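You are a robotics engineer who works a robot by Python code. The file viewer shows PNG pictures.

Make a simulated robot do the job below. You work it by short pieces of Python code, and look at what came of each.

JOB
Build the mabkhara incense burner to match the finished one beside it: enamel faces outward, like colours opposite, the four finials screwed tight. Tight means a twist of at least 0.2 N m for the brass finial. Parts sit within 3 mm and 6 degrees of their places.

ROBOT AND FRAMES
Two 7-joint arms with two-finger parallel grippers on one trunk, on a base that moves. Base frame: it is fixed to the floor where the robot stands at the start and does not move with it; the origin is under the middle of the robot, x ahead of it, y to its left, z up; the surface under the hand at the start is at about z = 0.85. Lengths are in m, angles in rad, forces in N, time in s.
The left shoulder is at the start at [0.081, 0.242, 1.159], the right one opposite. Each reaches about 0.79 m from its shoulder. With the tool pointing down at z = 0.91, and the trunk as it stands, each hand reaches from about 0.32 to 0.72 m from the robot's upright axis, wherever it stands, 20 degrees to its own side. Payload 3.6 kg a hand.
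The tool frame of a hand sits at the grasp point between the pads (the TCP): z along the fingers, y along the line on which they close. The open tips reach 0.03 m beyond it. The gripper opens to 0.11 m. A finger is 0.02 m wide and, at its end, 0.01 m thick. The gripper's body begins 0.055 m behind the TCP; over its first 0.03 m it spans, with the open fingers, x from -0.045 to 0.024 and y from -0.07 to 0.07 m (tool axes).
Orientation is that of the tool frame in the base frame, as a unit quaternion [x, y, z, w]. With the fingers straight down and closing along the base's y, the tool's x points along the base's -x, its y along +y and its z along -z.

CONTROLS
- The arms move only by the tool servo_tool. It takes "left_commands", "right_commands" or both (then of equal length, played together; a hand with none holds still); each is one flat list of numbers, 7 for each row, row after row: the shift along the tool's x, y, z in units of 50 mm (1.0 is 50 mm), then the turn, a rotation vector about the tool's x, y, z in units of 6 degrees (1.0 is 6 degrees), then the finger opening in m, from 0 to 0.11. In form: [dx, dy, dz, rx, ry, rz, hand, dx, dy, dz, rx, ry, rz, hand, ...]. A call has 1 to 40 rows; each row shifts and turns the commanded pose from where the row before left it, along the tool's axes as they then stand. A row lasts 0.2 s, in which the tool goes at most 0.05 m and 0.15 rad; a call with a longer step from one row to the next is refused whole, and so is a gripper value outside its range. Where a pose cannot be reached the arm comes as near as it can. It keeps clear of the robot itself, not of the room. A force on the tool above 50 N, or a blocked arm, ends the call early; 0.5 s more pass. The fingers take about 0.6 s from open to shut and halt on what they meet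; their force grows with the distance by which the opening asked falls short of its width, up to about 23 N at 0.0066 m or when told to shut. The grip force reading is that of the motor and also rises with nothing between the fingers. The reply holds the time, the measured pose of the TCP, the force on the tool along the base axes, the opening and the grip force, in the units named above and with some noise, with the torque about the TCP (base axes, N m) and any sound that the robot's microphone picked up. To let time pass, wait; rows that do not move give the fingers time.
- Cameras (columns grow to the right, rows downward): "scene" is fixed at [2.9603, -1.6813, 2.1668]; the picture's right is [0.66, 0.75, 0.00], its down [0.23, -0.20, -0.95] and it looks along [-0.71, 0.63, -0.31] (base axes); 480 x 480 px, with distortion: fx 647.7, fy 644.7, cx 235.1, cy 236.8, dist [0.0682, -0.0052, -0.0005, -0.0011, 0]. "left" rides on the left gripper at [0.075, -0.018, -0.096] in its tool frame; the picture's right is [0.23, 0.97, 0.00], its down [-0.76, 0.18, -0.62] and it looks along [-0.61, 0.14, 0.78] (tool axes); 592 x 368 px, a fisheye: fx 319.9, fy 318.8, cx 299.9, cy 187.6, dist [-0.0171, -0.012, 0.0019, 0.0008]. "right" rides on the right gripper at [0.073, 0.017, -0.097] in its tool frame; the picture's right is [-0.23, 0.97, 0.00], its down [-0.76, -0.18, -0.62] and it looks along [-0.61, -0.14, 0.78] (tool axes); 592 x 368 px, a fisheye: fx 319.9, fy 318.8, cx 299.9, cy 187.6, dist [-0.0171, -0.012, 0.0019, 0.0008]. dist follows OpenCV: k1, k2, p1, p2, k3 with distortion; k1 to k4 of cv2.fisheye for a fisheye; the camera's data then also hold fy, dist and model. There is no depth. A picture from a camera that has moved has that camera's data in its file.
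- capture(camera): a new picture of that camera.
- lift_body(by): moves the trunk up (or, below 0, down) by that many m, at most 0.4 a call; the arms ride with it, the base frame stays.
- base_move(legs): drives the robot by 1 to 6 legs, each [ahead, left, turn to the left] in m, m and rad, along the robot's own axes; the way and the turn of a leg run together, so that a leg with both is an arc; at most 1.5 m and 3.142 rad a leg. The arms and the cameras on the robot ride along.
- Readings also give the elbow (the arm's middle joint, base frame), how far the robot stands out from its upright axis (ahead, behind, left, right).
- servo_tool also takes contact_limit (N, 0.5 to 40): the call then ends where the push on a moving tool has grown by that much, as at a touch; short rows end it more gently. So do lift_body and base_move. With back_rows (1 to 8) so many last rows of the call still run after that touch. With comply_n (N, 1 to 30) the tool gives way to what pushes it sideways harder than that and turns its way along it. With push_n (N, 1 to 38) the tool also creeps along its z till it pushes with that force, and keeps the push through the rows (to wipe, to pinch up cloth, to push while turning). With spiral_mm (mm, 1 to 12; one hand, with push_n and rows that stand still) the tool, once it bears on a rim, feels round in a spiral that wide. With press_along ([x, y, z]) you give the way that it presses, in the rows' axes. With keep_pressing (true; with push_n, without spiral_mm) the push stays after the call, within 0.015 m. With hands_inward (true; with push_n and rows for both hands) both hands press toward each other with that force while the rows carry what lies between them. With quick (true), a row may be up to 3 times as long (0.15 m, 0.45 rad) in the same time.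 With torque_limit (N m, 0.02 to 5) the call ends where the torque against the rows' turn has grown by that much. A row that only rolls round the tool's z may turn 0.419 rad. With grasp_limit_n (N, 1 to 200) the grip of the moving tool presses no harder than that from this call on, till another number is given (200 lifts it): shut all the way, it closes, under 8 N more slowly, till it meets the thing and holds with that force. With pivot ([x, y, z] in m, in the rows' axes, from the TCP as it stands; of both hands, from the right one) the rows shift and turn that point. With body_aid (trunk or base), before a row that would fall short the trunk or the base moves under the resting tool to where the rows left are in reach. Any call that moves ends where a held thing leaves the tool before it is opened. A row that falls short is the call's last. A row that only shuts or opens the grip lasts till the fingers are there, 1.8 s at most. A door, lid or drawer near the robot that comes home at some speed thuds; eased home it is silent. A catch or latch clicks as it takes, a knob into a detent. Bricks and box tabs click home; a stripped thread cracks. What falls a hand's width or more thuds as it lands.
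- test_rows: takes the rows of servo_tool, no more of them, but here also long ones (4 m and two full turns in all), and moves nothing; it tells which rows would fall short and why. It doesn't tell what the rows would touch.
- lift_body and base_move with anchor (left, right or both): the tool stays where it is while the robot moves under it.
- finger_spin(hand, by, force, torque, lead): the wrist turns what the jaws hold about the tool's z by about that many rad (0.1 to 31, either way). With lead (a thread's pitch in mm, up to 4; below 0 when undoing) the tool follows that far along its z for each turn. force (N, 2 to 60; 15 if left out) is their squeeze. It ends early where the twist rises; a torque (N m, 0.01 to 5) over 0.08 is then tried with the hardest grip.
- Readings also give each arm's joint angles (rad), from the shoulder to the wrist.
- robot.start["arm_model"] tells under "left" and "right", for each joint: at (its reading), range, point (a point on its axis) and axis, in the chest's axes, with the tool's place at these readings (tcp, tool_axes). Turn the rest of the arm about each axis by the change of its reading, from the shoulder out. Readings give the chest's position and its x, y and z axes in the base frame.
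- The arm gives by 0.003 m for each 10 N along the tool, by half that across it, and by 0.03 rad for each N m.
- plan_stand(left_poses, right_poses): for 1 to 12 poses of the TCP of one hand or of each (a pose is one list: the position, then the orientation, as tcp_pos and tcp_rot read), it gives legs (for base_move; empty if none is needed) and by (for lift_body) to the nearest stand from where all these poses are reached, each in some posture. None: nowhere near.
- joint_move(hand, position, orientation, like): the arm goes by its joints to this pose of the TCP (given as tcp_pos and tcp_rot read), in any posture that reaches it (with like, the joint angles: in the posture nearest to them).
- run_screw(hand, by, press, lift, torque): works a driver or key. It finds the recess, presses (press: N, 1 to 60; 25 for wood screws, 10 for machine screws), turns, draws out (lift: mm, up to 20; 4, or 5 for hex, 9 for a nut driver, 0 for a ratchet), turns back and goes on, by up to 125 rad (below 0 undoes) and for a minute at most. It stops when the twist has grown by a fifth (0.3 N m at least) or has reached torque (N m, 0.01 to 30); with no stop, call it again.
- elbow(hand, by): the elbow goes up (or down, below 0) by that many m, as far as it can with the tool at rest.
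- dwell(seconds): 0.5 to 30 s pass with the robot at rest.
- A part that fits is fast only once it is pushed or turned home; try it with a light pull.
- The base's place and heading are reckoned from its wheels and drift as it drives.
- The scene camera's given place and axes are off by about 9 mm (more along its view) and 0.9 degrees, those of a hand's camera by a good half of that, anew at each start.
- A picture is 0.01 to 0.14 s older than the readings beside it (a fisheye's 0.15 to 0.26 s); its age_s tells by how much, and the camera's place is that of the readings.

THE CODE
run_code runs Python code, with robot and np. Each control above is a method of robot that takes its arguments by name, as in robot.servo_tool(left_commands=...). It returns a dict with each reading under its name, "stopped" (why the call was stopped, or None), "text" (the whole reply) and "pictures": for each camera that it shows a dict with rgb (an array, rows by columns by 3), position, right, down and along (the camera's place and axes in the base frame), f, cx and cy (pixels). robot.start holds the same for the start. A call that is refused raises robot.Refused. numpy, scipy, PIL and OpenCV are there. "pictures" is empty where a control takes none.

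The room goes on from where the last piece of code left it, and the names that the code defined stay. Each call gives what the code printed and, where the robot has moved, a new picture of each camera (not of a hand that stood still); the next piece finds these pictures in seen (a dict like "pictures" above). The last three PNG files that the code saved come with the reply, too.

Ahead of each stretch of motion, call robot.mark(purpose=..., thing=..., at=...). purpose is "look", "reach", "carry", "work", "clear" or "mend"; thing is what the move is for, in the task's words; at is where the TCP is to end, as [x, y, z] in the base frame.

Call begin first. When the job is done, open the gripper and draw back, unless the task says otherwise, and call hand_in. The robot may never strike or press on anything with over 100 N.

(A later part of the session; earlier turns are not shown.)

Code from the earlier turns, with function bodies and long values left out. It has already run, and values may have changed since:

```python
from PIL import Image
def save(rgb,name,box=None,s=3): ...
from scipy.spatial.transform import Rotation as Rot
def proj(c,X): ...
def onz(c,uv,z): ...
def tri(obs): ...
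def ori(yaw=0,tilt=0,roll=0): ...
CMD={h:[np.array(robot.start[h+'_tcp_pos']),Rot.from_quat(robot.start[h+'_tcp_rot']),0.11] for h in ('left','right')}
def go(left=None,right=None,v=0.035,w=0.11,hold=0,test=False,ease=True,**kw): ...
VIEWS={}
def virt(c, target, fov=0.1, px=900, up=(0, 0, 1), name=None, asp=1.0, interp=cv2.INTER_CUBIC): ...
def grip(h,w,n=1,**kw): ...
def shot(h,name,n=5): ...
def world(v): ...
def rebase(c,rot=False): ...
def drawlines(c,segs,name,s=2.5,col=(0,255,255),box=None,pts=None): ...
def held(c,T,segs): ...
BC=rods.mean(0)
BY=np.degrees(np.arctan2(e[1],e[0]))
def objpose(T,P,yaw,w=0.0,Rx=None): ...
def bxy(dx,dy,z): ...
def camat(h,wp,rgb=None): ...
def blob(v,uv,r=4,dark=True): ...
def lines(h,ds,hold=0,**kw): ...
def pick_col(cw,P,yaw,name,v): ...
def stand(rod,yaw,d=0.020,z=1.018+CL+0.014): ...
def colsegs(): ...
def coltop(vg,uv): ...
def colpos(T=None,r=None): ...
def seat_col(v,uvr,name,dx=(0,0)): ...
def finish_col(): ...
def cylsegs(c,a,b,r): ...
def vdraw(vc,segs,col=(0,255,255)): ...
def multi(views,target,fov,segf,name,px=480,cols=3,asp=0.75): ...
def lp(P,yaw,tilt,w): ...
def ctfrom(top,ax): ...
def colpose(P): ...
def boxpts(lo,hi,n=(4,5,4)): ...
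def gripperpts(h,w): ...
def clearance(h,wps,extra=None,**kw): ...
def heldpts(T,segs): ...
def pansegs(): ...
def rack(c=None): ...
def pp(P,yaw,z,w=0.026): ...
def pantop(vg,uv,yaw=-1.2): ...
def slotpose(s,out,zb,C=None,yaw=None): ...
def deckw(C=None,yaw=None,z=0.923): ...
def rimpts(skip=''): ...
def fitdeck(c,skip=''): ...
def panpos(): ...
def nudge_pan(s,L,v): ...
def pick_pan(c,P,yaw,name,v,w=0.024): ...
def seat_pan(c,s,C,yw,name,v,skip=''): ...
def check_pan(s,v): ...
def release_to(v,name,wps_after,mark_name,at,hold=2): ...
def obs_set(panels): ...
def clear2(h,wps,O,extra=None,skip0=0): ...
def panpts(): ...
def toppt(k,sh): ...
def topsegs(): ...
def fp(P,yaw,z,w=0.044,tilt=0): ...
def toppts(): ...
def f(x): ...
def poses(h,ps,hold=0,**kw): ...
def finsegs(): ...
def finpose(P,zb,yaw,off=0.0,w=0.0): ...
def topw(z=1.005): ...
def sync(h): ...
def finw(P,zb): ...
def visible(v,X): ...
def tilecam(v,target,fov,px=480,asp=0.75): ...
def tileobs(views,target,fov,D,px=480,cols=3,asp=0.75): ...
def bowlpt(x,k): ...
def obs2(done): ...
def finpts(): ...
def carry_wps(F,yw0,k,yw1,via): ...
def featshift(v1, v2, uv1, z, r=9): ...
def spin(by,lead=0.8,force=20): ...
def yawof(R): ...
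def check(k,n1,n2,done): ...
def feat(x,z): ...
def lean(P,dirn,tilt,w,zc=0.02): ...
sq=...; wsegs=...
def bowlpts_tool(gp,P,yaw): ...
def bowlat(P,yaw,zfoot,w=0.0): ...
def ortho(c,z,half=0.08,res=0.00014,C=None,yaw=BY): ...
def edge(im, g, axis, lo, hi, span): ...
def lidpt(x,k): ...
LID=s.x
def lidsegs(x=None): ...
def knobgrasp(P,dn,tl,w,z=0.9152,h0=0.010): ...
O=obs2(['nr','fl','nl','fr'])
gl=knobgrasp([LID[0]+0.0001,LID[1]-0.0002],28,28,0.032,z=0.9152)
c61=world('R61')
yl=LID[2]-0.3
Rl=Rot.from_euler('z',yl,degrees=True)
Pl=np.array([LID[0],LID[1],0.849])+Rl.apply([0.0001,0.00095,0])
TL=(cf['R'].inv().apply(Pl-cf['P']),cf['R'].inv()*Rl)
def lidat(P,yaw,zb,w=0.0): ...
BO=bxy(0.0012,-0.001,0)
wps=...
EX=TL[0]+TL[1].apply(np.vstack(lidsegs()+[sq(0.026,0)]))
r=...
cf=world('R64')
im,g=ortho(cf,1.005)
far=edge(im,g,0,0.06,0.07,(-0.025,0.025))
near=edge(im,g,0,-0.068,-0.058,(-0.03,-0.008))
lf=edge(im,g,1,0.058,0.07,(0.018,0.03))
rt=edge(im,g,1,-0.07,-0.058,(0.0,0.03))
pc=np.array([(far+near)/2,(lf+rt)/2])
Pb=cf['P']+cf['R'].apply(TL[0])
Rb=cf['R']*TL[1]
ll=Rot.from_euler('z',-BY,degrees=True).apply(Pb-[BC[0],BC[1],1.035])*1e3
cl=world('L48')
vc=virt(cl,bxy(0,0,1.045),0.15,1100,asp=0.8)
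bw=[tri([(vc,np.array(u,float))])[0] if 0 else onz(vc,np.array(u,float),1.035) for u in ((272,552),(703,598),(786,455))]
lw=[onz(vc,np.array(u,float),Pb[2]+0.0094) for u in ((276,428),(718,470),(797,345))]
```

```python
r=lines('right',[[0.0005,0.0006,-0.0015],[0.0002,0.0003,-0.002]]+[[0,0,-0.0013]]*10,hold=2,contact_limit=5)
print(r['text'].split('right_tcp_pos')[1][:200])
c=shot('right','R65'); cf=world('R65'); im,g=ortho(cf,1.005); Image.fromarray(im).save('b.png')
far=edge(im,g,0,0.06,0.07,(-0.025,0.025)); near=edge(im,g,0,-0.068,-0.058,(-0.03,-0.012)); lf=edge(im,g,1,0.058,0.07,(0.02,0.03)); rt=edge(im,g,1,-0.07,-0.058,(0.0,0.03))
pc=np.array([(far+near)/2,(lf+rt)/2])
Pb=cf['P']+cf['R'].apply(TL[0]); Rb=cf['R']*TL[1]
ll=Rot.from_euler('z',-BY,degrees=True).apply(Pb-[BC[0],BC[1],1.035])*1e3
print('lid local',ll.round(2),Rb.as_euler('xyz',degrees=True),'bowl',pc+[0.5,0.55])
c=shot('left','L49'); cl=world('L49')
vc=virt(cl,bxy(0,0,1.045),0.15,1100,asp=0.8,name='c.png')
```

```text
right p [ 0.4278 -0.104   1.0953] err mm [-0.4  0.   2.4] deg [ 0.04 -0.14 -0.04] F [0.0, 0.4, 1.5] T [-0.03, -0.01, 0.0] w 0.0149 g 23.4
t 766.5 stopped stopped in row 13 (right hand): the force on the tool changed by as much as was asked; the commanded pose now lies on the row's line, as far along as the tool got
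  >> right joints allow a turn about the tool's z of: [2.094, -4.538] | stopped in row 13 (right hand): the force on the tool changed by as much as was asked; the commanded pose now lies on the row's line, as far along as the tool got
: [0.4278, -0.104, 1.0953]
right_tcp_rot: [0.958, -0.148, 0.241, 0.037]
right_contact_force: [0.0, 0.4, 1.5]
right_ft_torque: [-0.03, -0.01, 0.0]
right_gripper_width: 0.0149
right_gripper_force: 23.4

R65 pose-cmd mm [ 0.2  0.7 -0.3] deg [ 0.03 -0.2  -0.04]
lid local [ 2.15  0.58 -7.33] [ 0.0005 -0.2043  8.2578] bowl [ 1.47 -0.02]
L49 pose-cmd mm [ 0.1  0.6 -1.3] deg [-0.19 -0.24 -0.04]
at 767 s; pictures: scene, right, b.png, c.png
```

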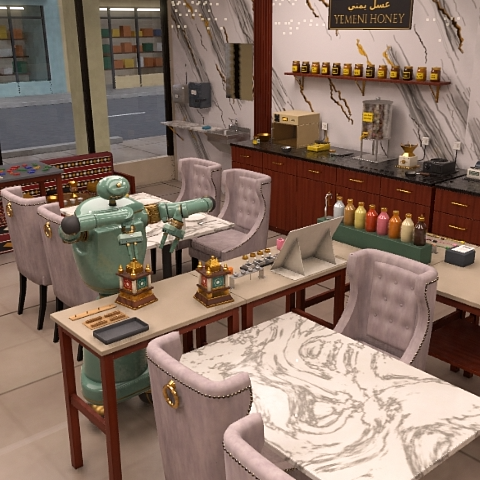

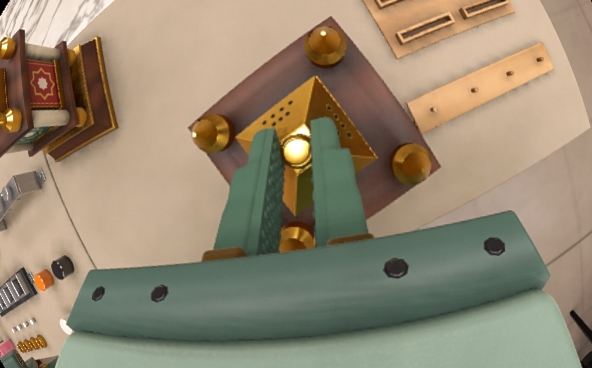

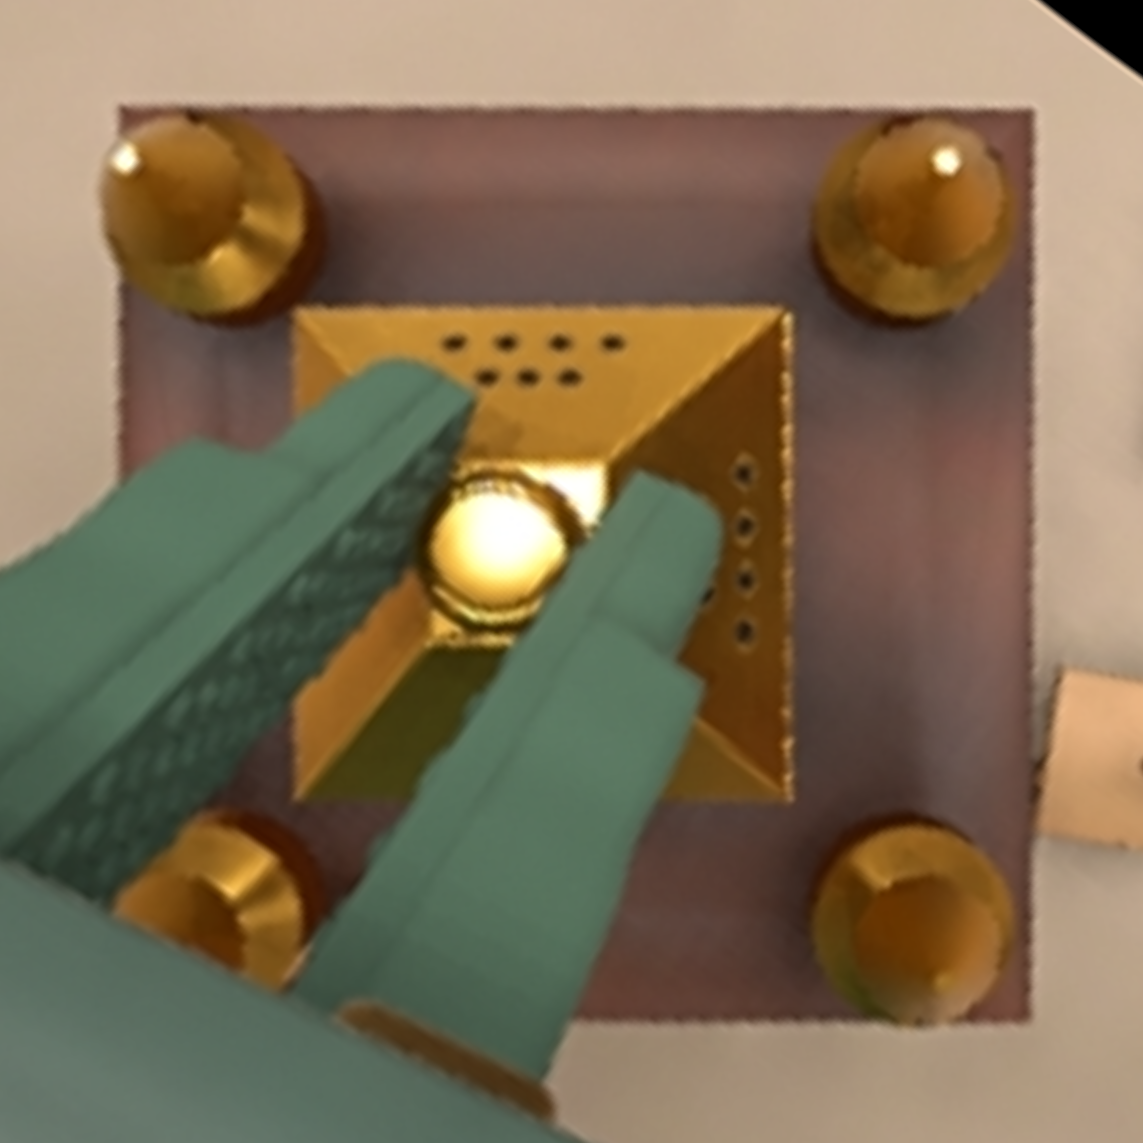

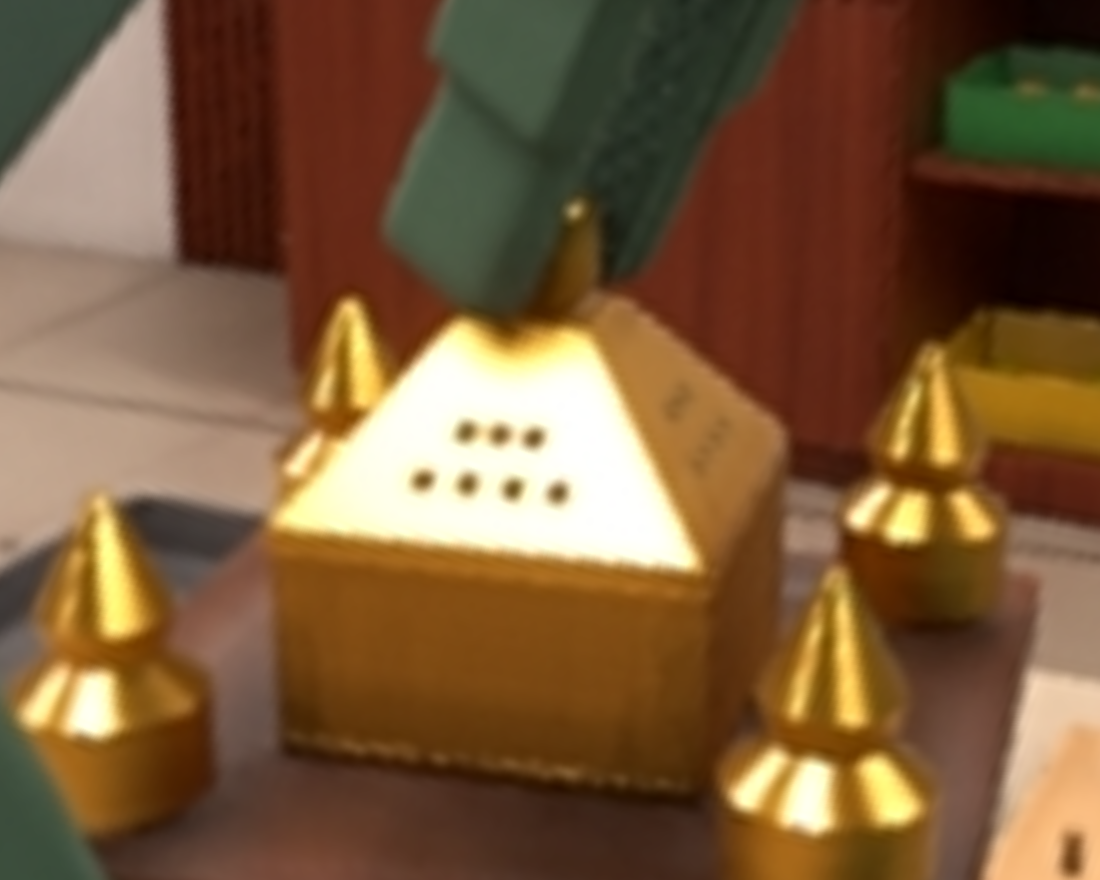

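```python
def orthopt(c,u,v,z0,z,half=0.08,res=0.00014):
    L=np.array([half-v*res,half-u*res,0]); X=Rot.from_euler('z',BY,degrees=True).apply(L)+[BC[0],BC[1],z0]
    Y=onz(c,proj(c,X),z); return (Rot.from_euler('z',-BY,degrees=True).apply(Y-[BC[0],BC[1],0])[:2]*1e3).round(2)
cf=world('R65')
for zt in (1.046,1.047):
    tp=[orthopt(cf,u,v,1.005,zt) for u,v in ((125,159),(946,161),(938,981))]; print(zt,tp,'centre',(tp[0]+tp[2])/2)
lc=[orthopt(cf,u,v,1.005,1.0371) for u,v in ((293,307),(784,309),(784,800),(296,800))]; print('lid',lc,np.mean(lc,0))
print('plate',pc)
```

```text
1.046 [array([46.66, 46.75]), array([ 46.43, -45.99]), array([-46.2 , -45.09])] centre [0.23 0.83]
1.047 [array([46.39, 46.37]), array([ 46.16, -45.83]), array([-45.93, -44.94])] centre [0.23  0.715]
lid [array([31.48, 30.2 ]), array([ 31.24, -28.14]), array([-27.11, -28.14]), array([-27.11,  29.85])] [2.125  0.9425]
plate [ 0.97 -0.57]
at 767 s; pictures: none, as the robot has not moved
```

```python
r=lines('right',[[-0.00065,-0.0002,0.0001],[-0.00065,-0.0002,0.0]],hold=2,contact_limit=4)
robot.mark(purpose='clear',thing='lid of the finished burner',at=[0.40,-0.28,1.12])
r=grip('right',0.04,3)
c=shot('right','R66'); cf=world('R66'); im,g=ortho(cf,1.005); Image.fromarray(im).save('b.png')
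c=shot('left','L50'); cl=world('L50')
vc=virt(cl,bxy(0,0,1.045),0.15,1100,asp=0.8,name='c.png')
```

```text
right p [ 0.4262 -0.1052  1.0965] err mm [-0.3 -0.8  1.1] deg [ 0.04 -0.14 -0.04] F [0.4, -0.3, -0.2] T [0.02, -0.01, -0.01] w 0.0149 g 22.8
t 767.5 stopped None
  >> right joints allow a turn about the tool's z of: [2.094, -4.538]
right p [ 0.4271 -0.1058  1.0961] err mm [ 0.6 -1.4  0.7] deg [ 0.06 -0.01 -0.03] F [-0.1, -0.1, 0.0] T [0.03, -0.02, 0.02] w 0.0397 g 0.1
t 768.5 stopped None
  >> right joints allow a turn about the tool's z of: [2.094, -4.538]
R66 pose-cmd mm [ 0.6 -1.   0. ] deg [ 0.06 -0.05 -0.02]
L50 pose-cmd mm [ 0.3  0.6 -1.4] deg [-0.19 -0.24 -0.04]
at 769 s; pictures: scene, right, b.png, c.png
```

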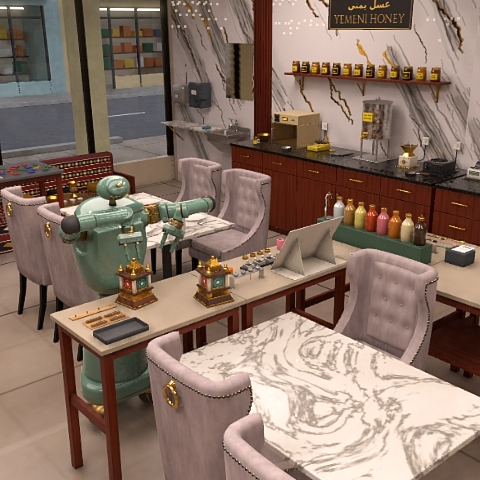

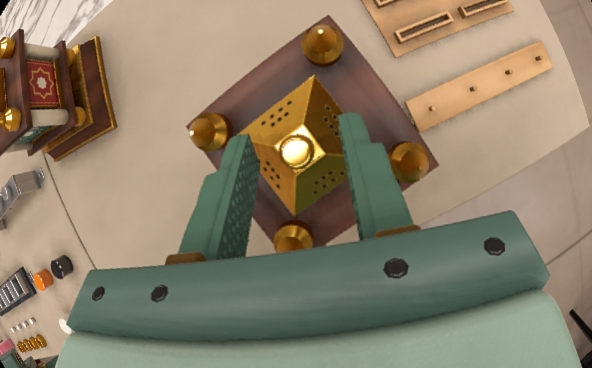

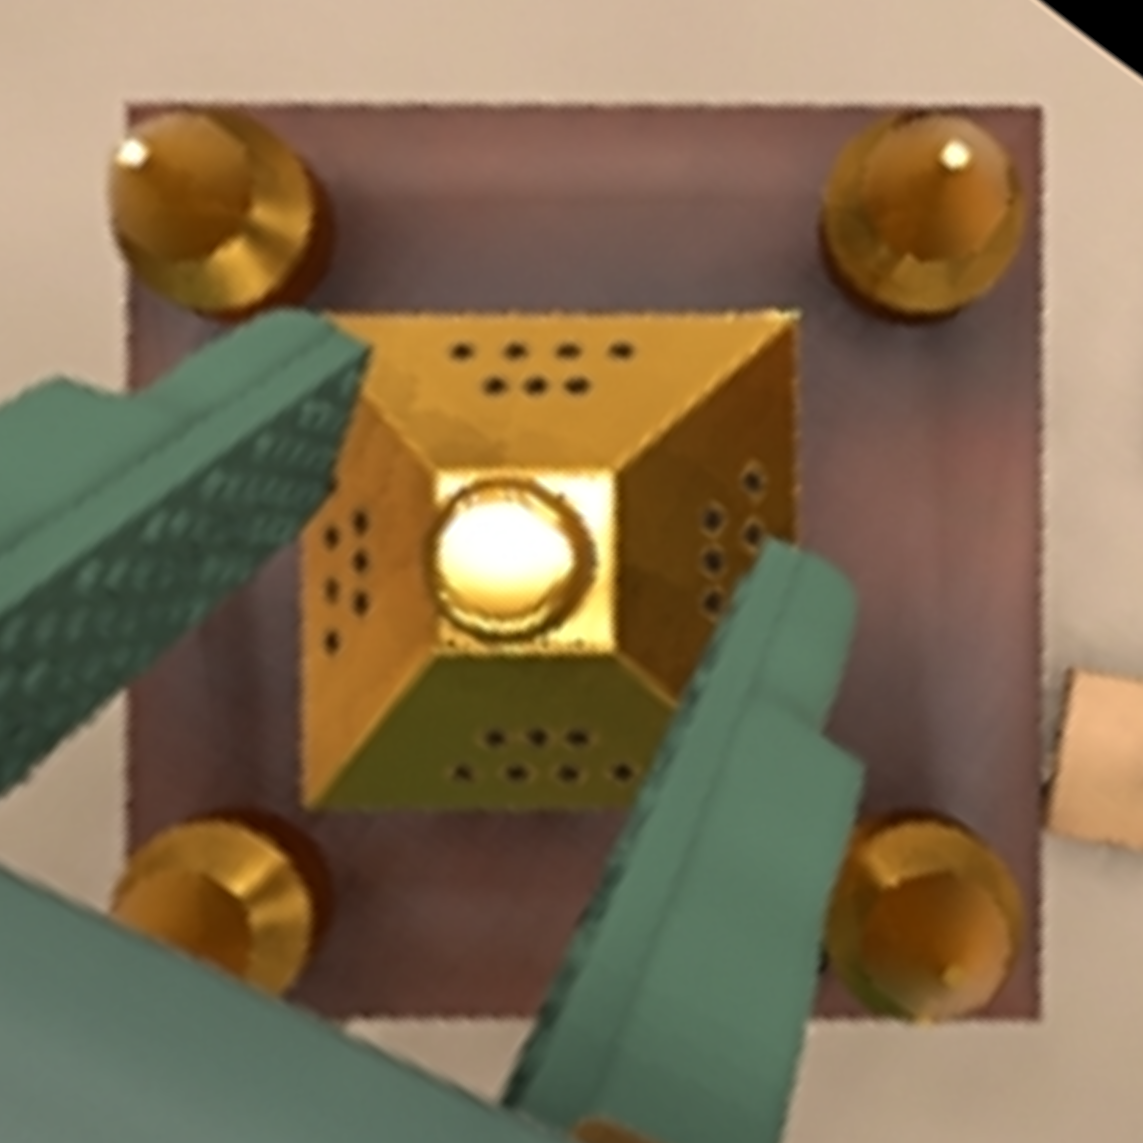

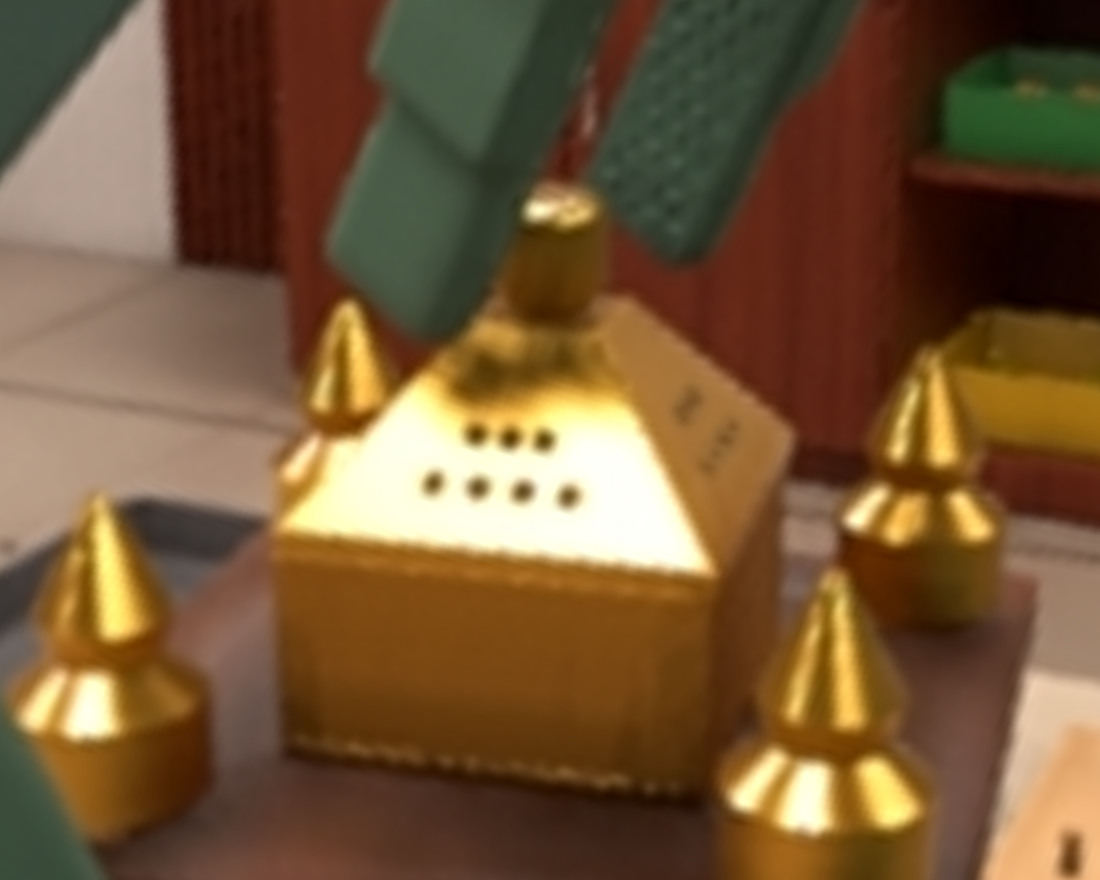

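```python
rebase(VIEWS['R66'])
p0,R0=CMD['right'][0].copy(),CMD['right'][1]
end=(np.array([0.47,-0.29,1.13]),ori(-235,8),0.07)
c=camat('right',end); print(np.round(proj(c,np.array([bxy(0,0,1.08),bxy(0,0,0.86),bxy(0,-0.05,0.96),bxy(0.06,0.06,1.04),bxy(-0.06,-0.06,1.04)]))).tolist())
wps=[(p0+[-0.003,-0.003,0.032],R0,0.05),end]
O['lid']=lambda:(bxy(0,0,1.055),BY,[0.009,0.009,0.024])
clear2('right',wps,O,skip0=0)
r=go(right=wps,v=0.028,test=True)
if 'short' not in r['text']:
    robot.mark(purpose='clear',thing='finished burner',at=end[0].tolist())
    r=go(right=wps,v=0.028,hold=3)
    c=shot('right','R67'); cf=world('R67')
    virt(cf,bxy(0,0,0.965),0.28,1100,name='a.png')
    c=shot('left','L51'); cl=world('L51')
    virt(cl,bxy(0,0,0.965),0.28,1100,name='b.png')
    sc=robot.capture(camera='scene')['pictures']['scene']
    save(sc['rgb'],'c.png',box=(40,215,300,355),s=5)
```

```text
[[257.0, 280.0], [267.0, 137.0], [270.0, 157.0], [200.0, 266.0], [334.0, 217.0]]
{'fin_nr': (28, 0.0), 'lid': (9, 0.0)}
11 every row is in reach
right p [ 0.47   -0.2905  1.1307] err mm [ 0.  -0.5  0.7] deg [ 0.18 -0.34 -0.06] F [-0.5, 1.0, 0.4] T [0.03, -0.01, 0.02] w 0.0699 g 0.2
t 771.5 stopped None
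  >> right joints allow a turn about the tool's z of: [2.443, -4.014]
R67 pose-cmd mm [-0.1 -0.1  0.7] deg [ 0.17 -0.27 -0.17]
L51 pose-cmd mm [ 0.4  0.6 -1.3] deg [-0.19 -0.24 -0.04]
at 771 s; pictures: scene, right, a.png, b.png, c.png
```

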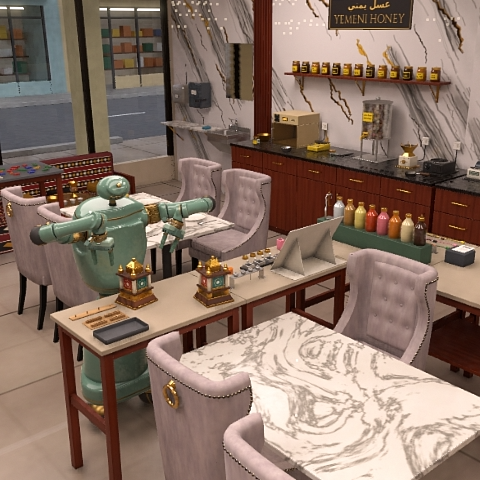

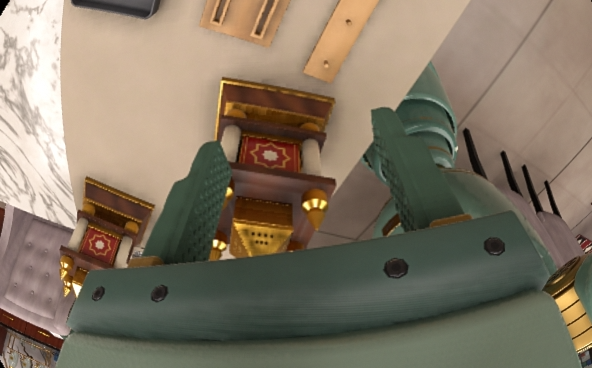

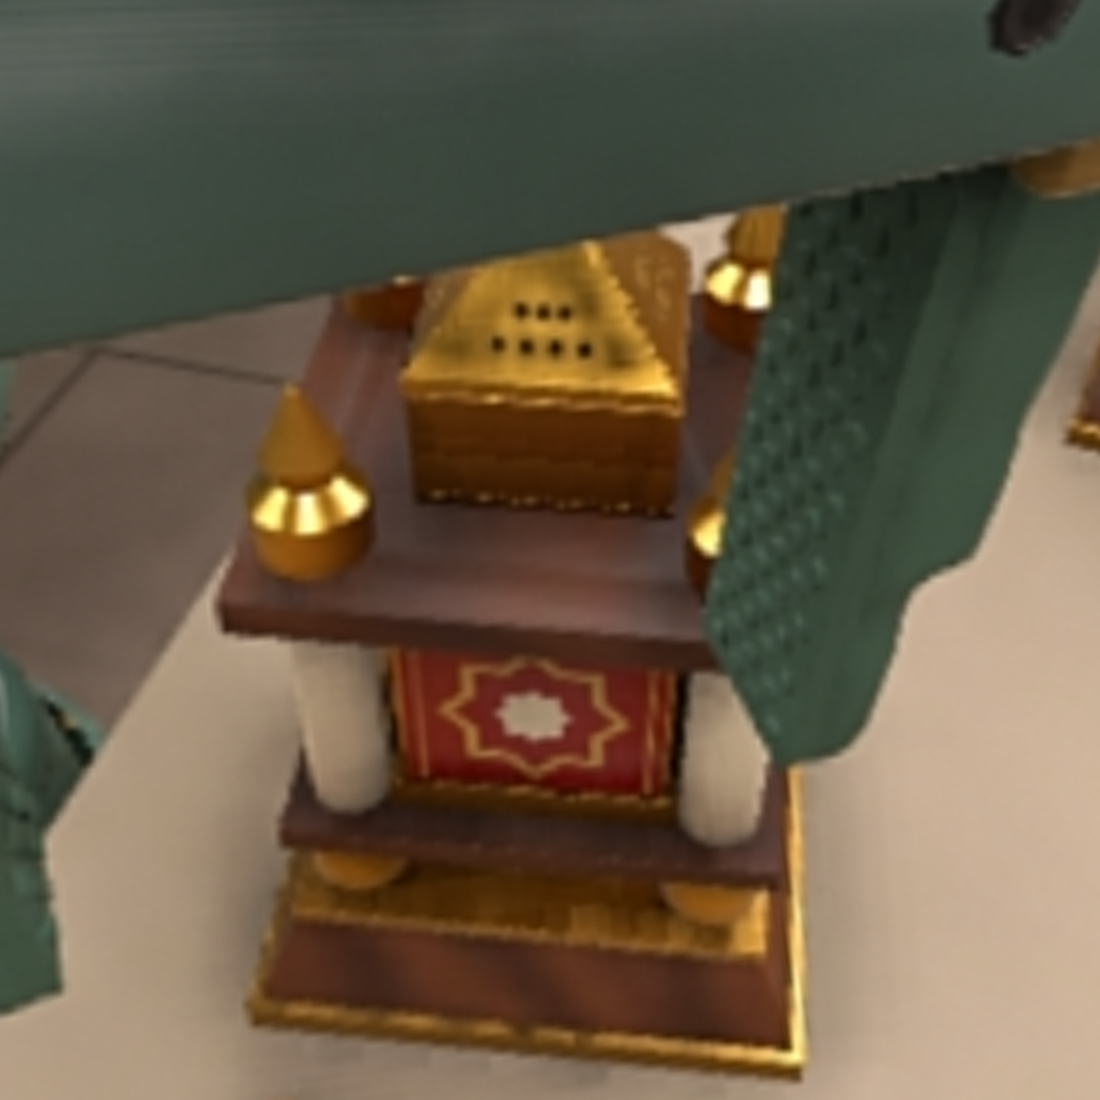

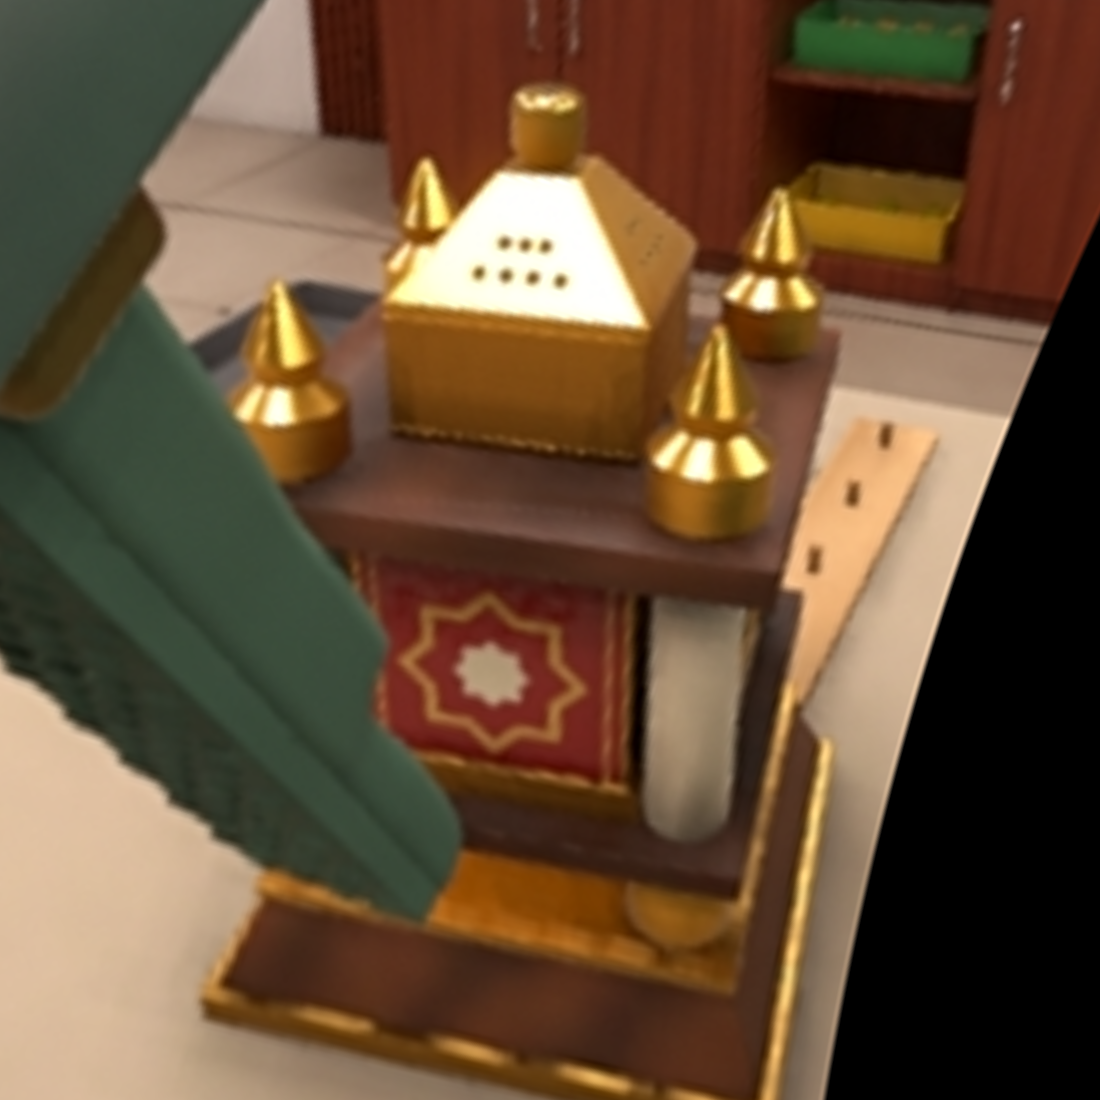

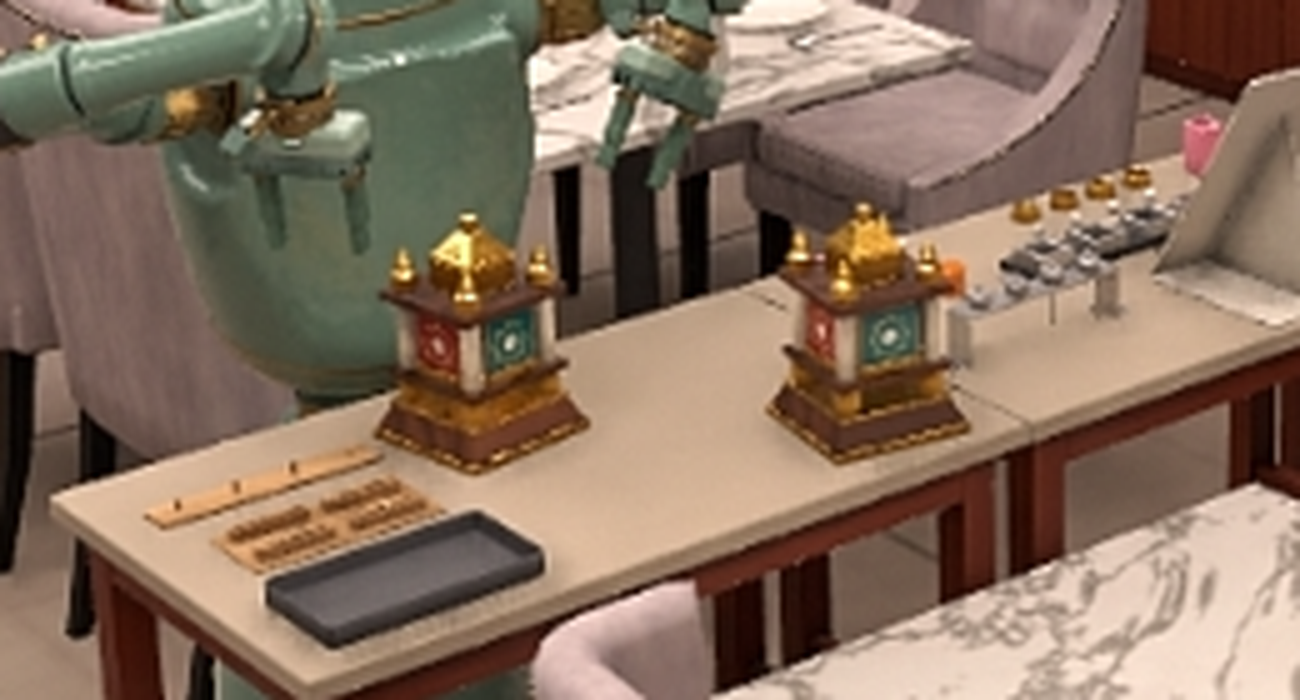

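Request:
hand_in()

```text
Handed in.
```

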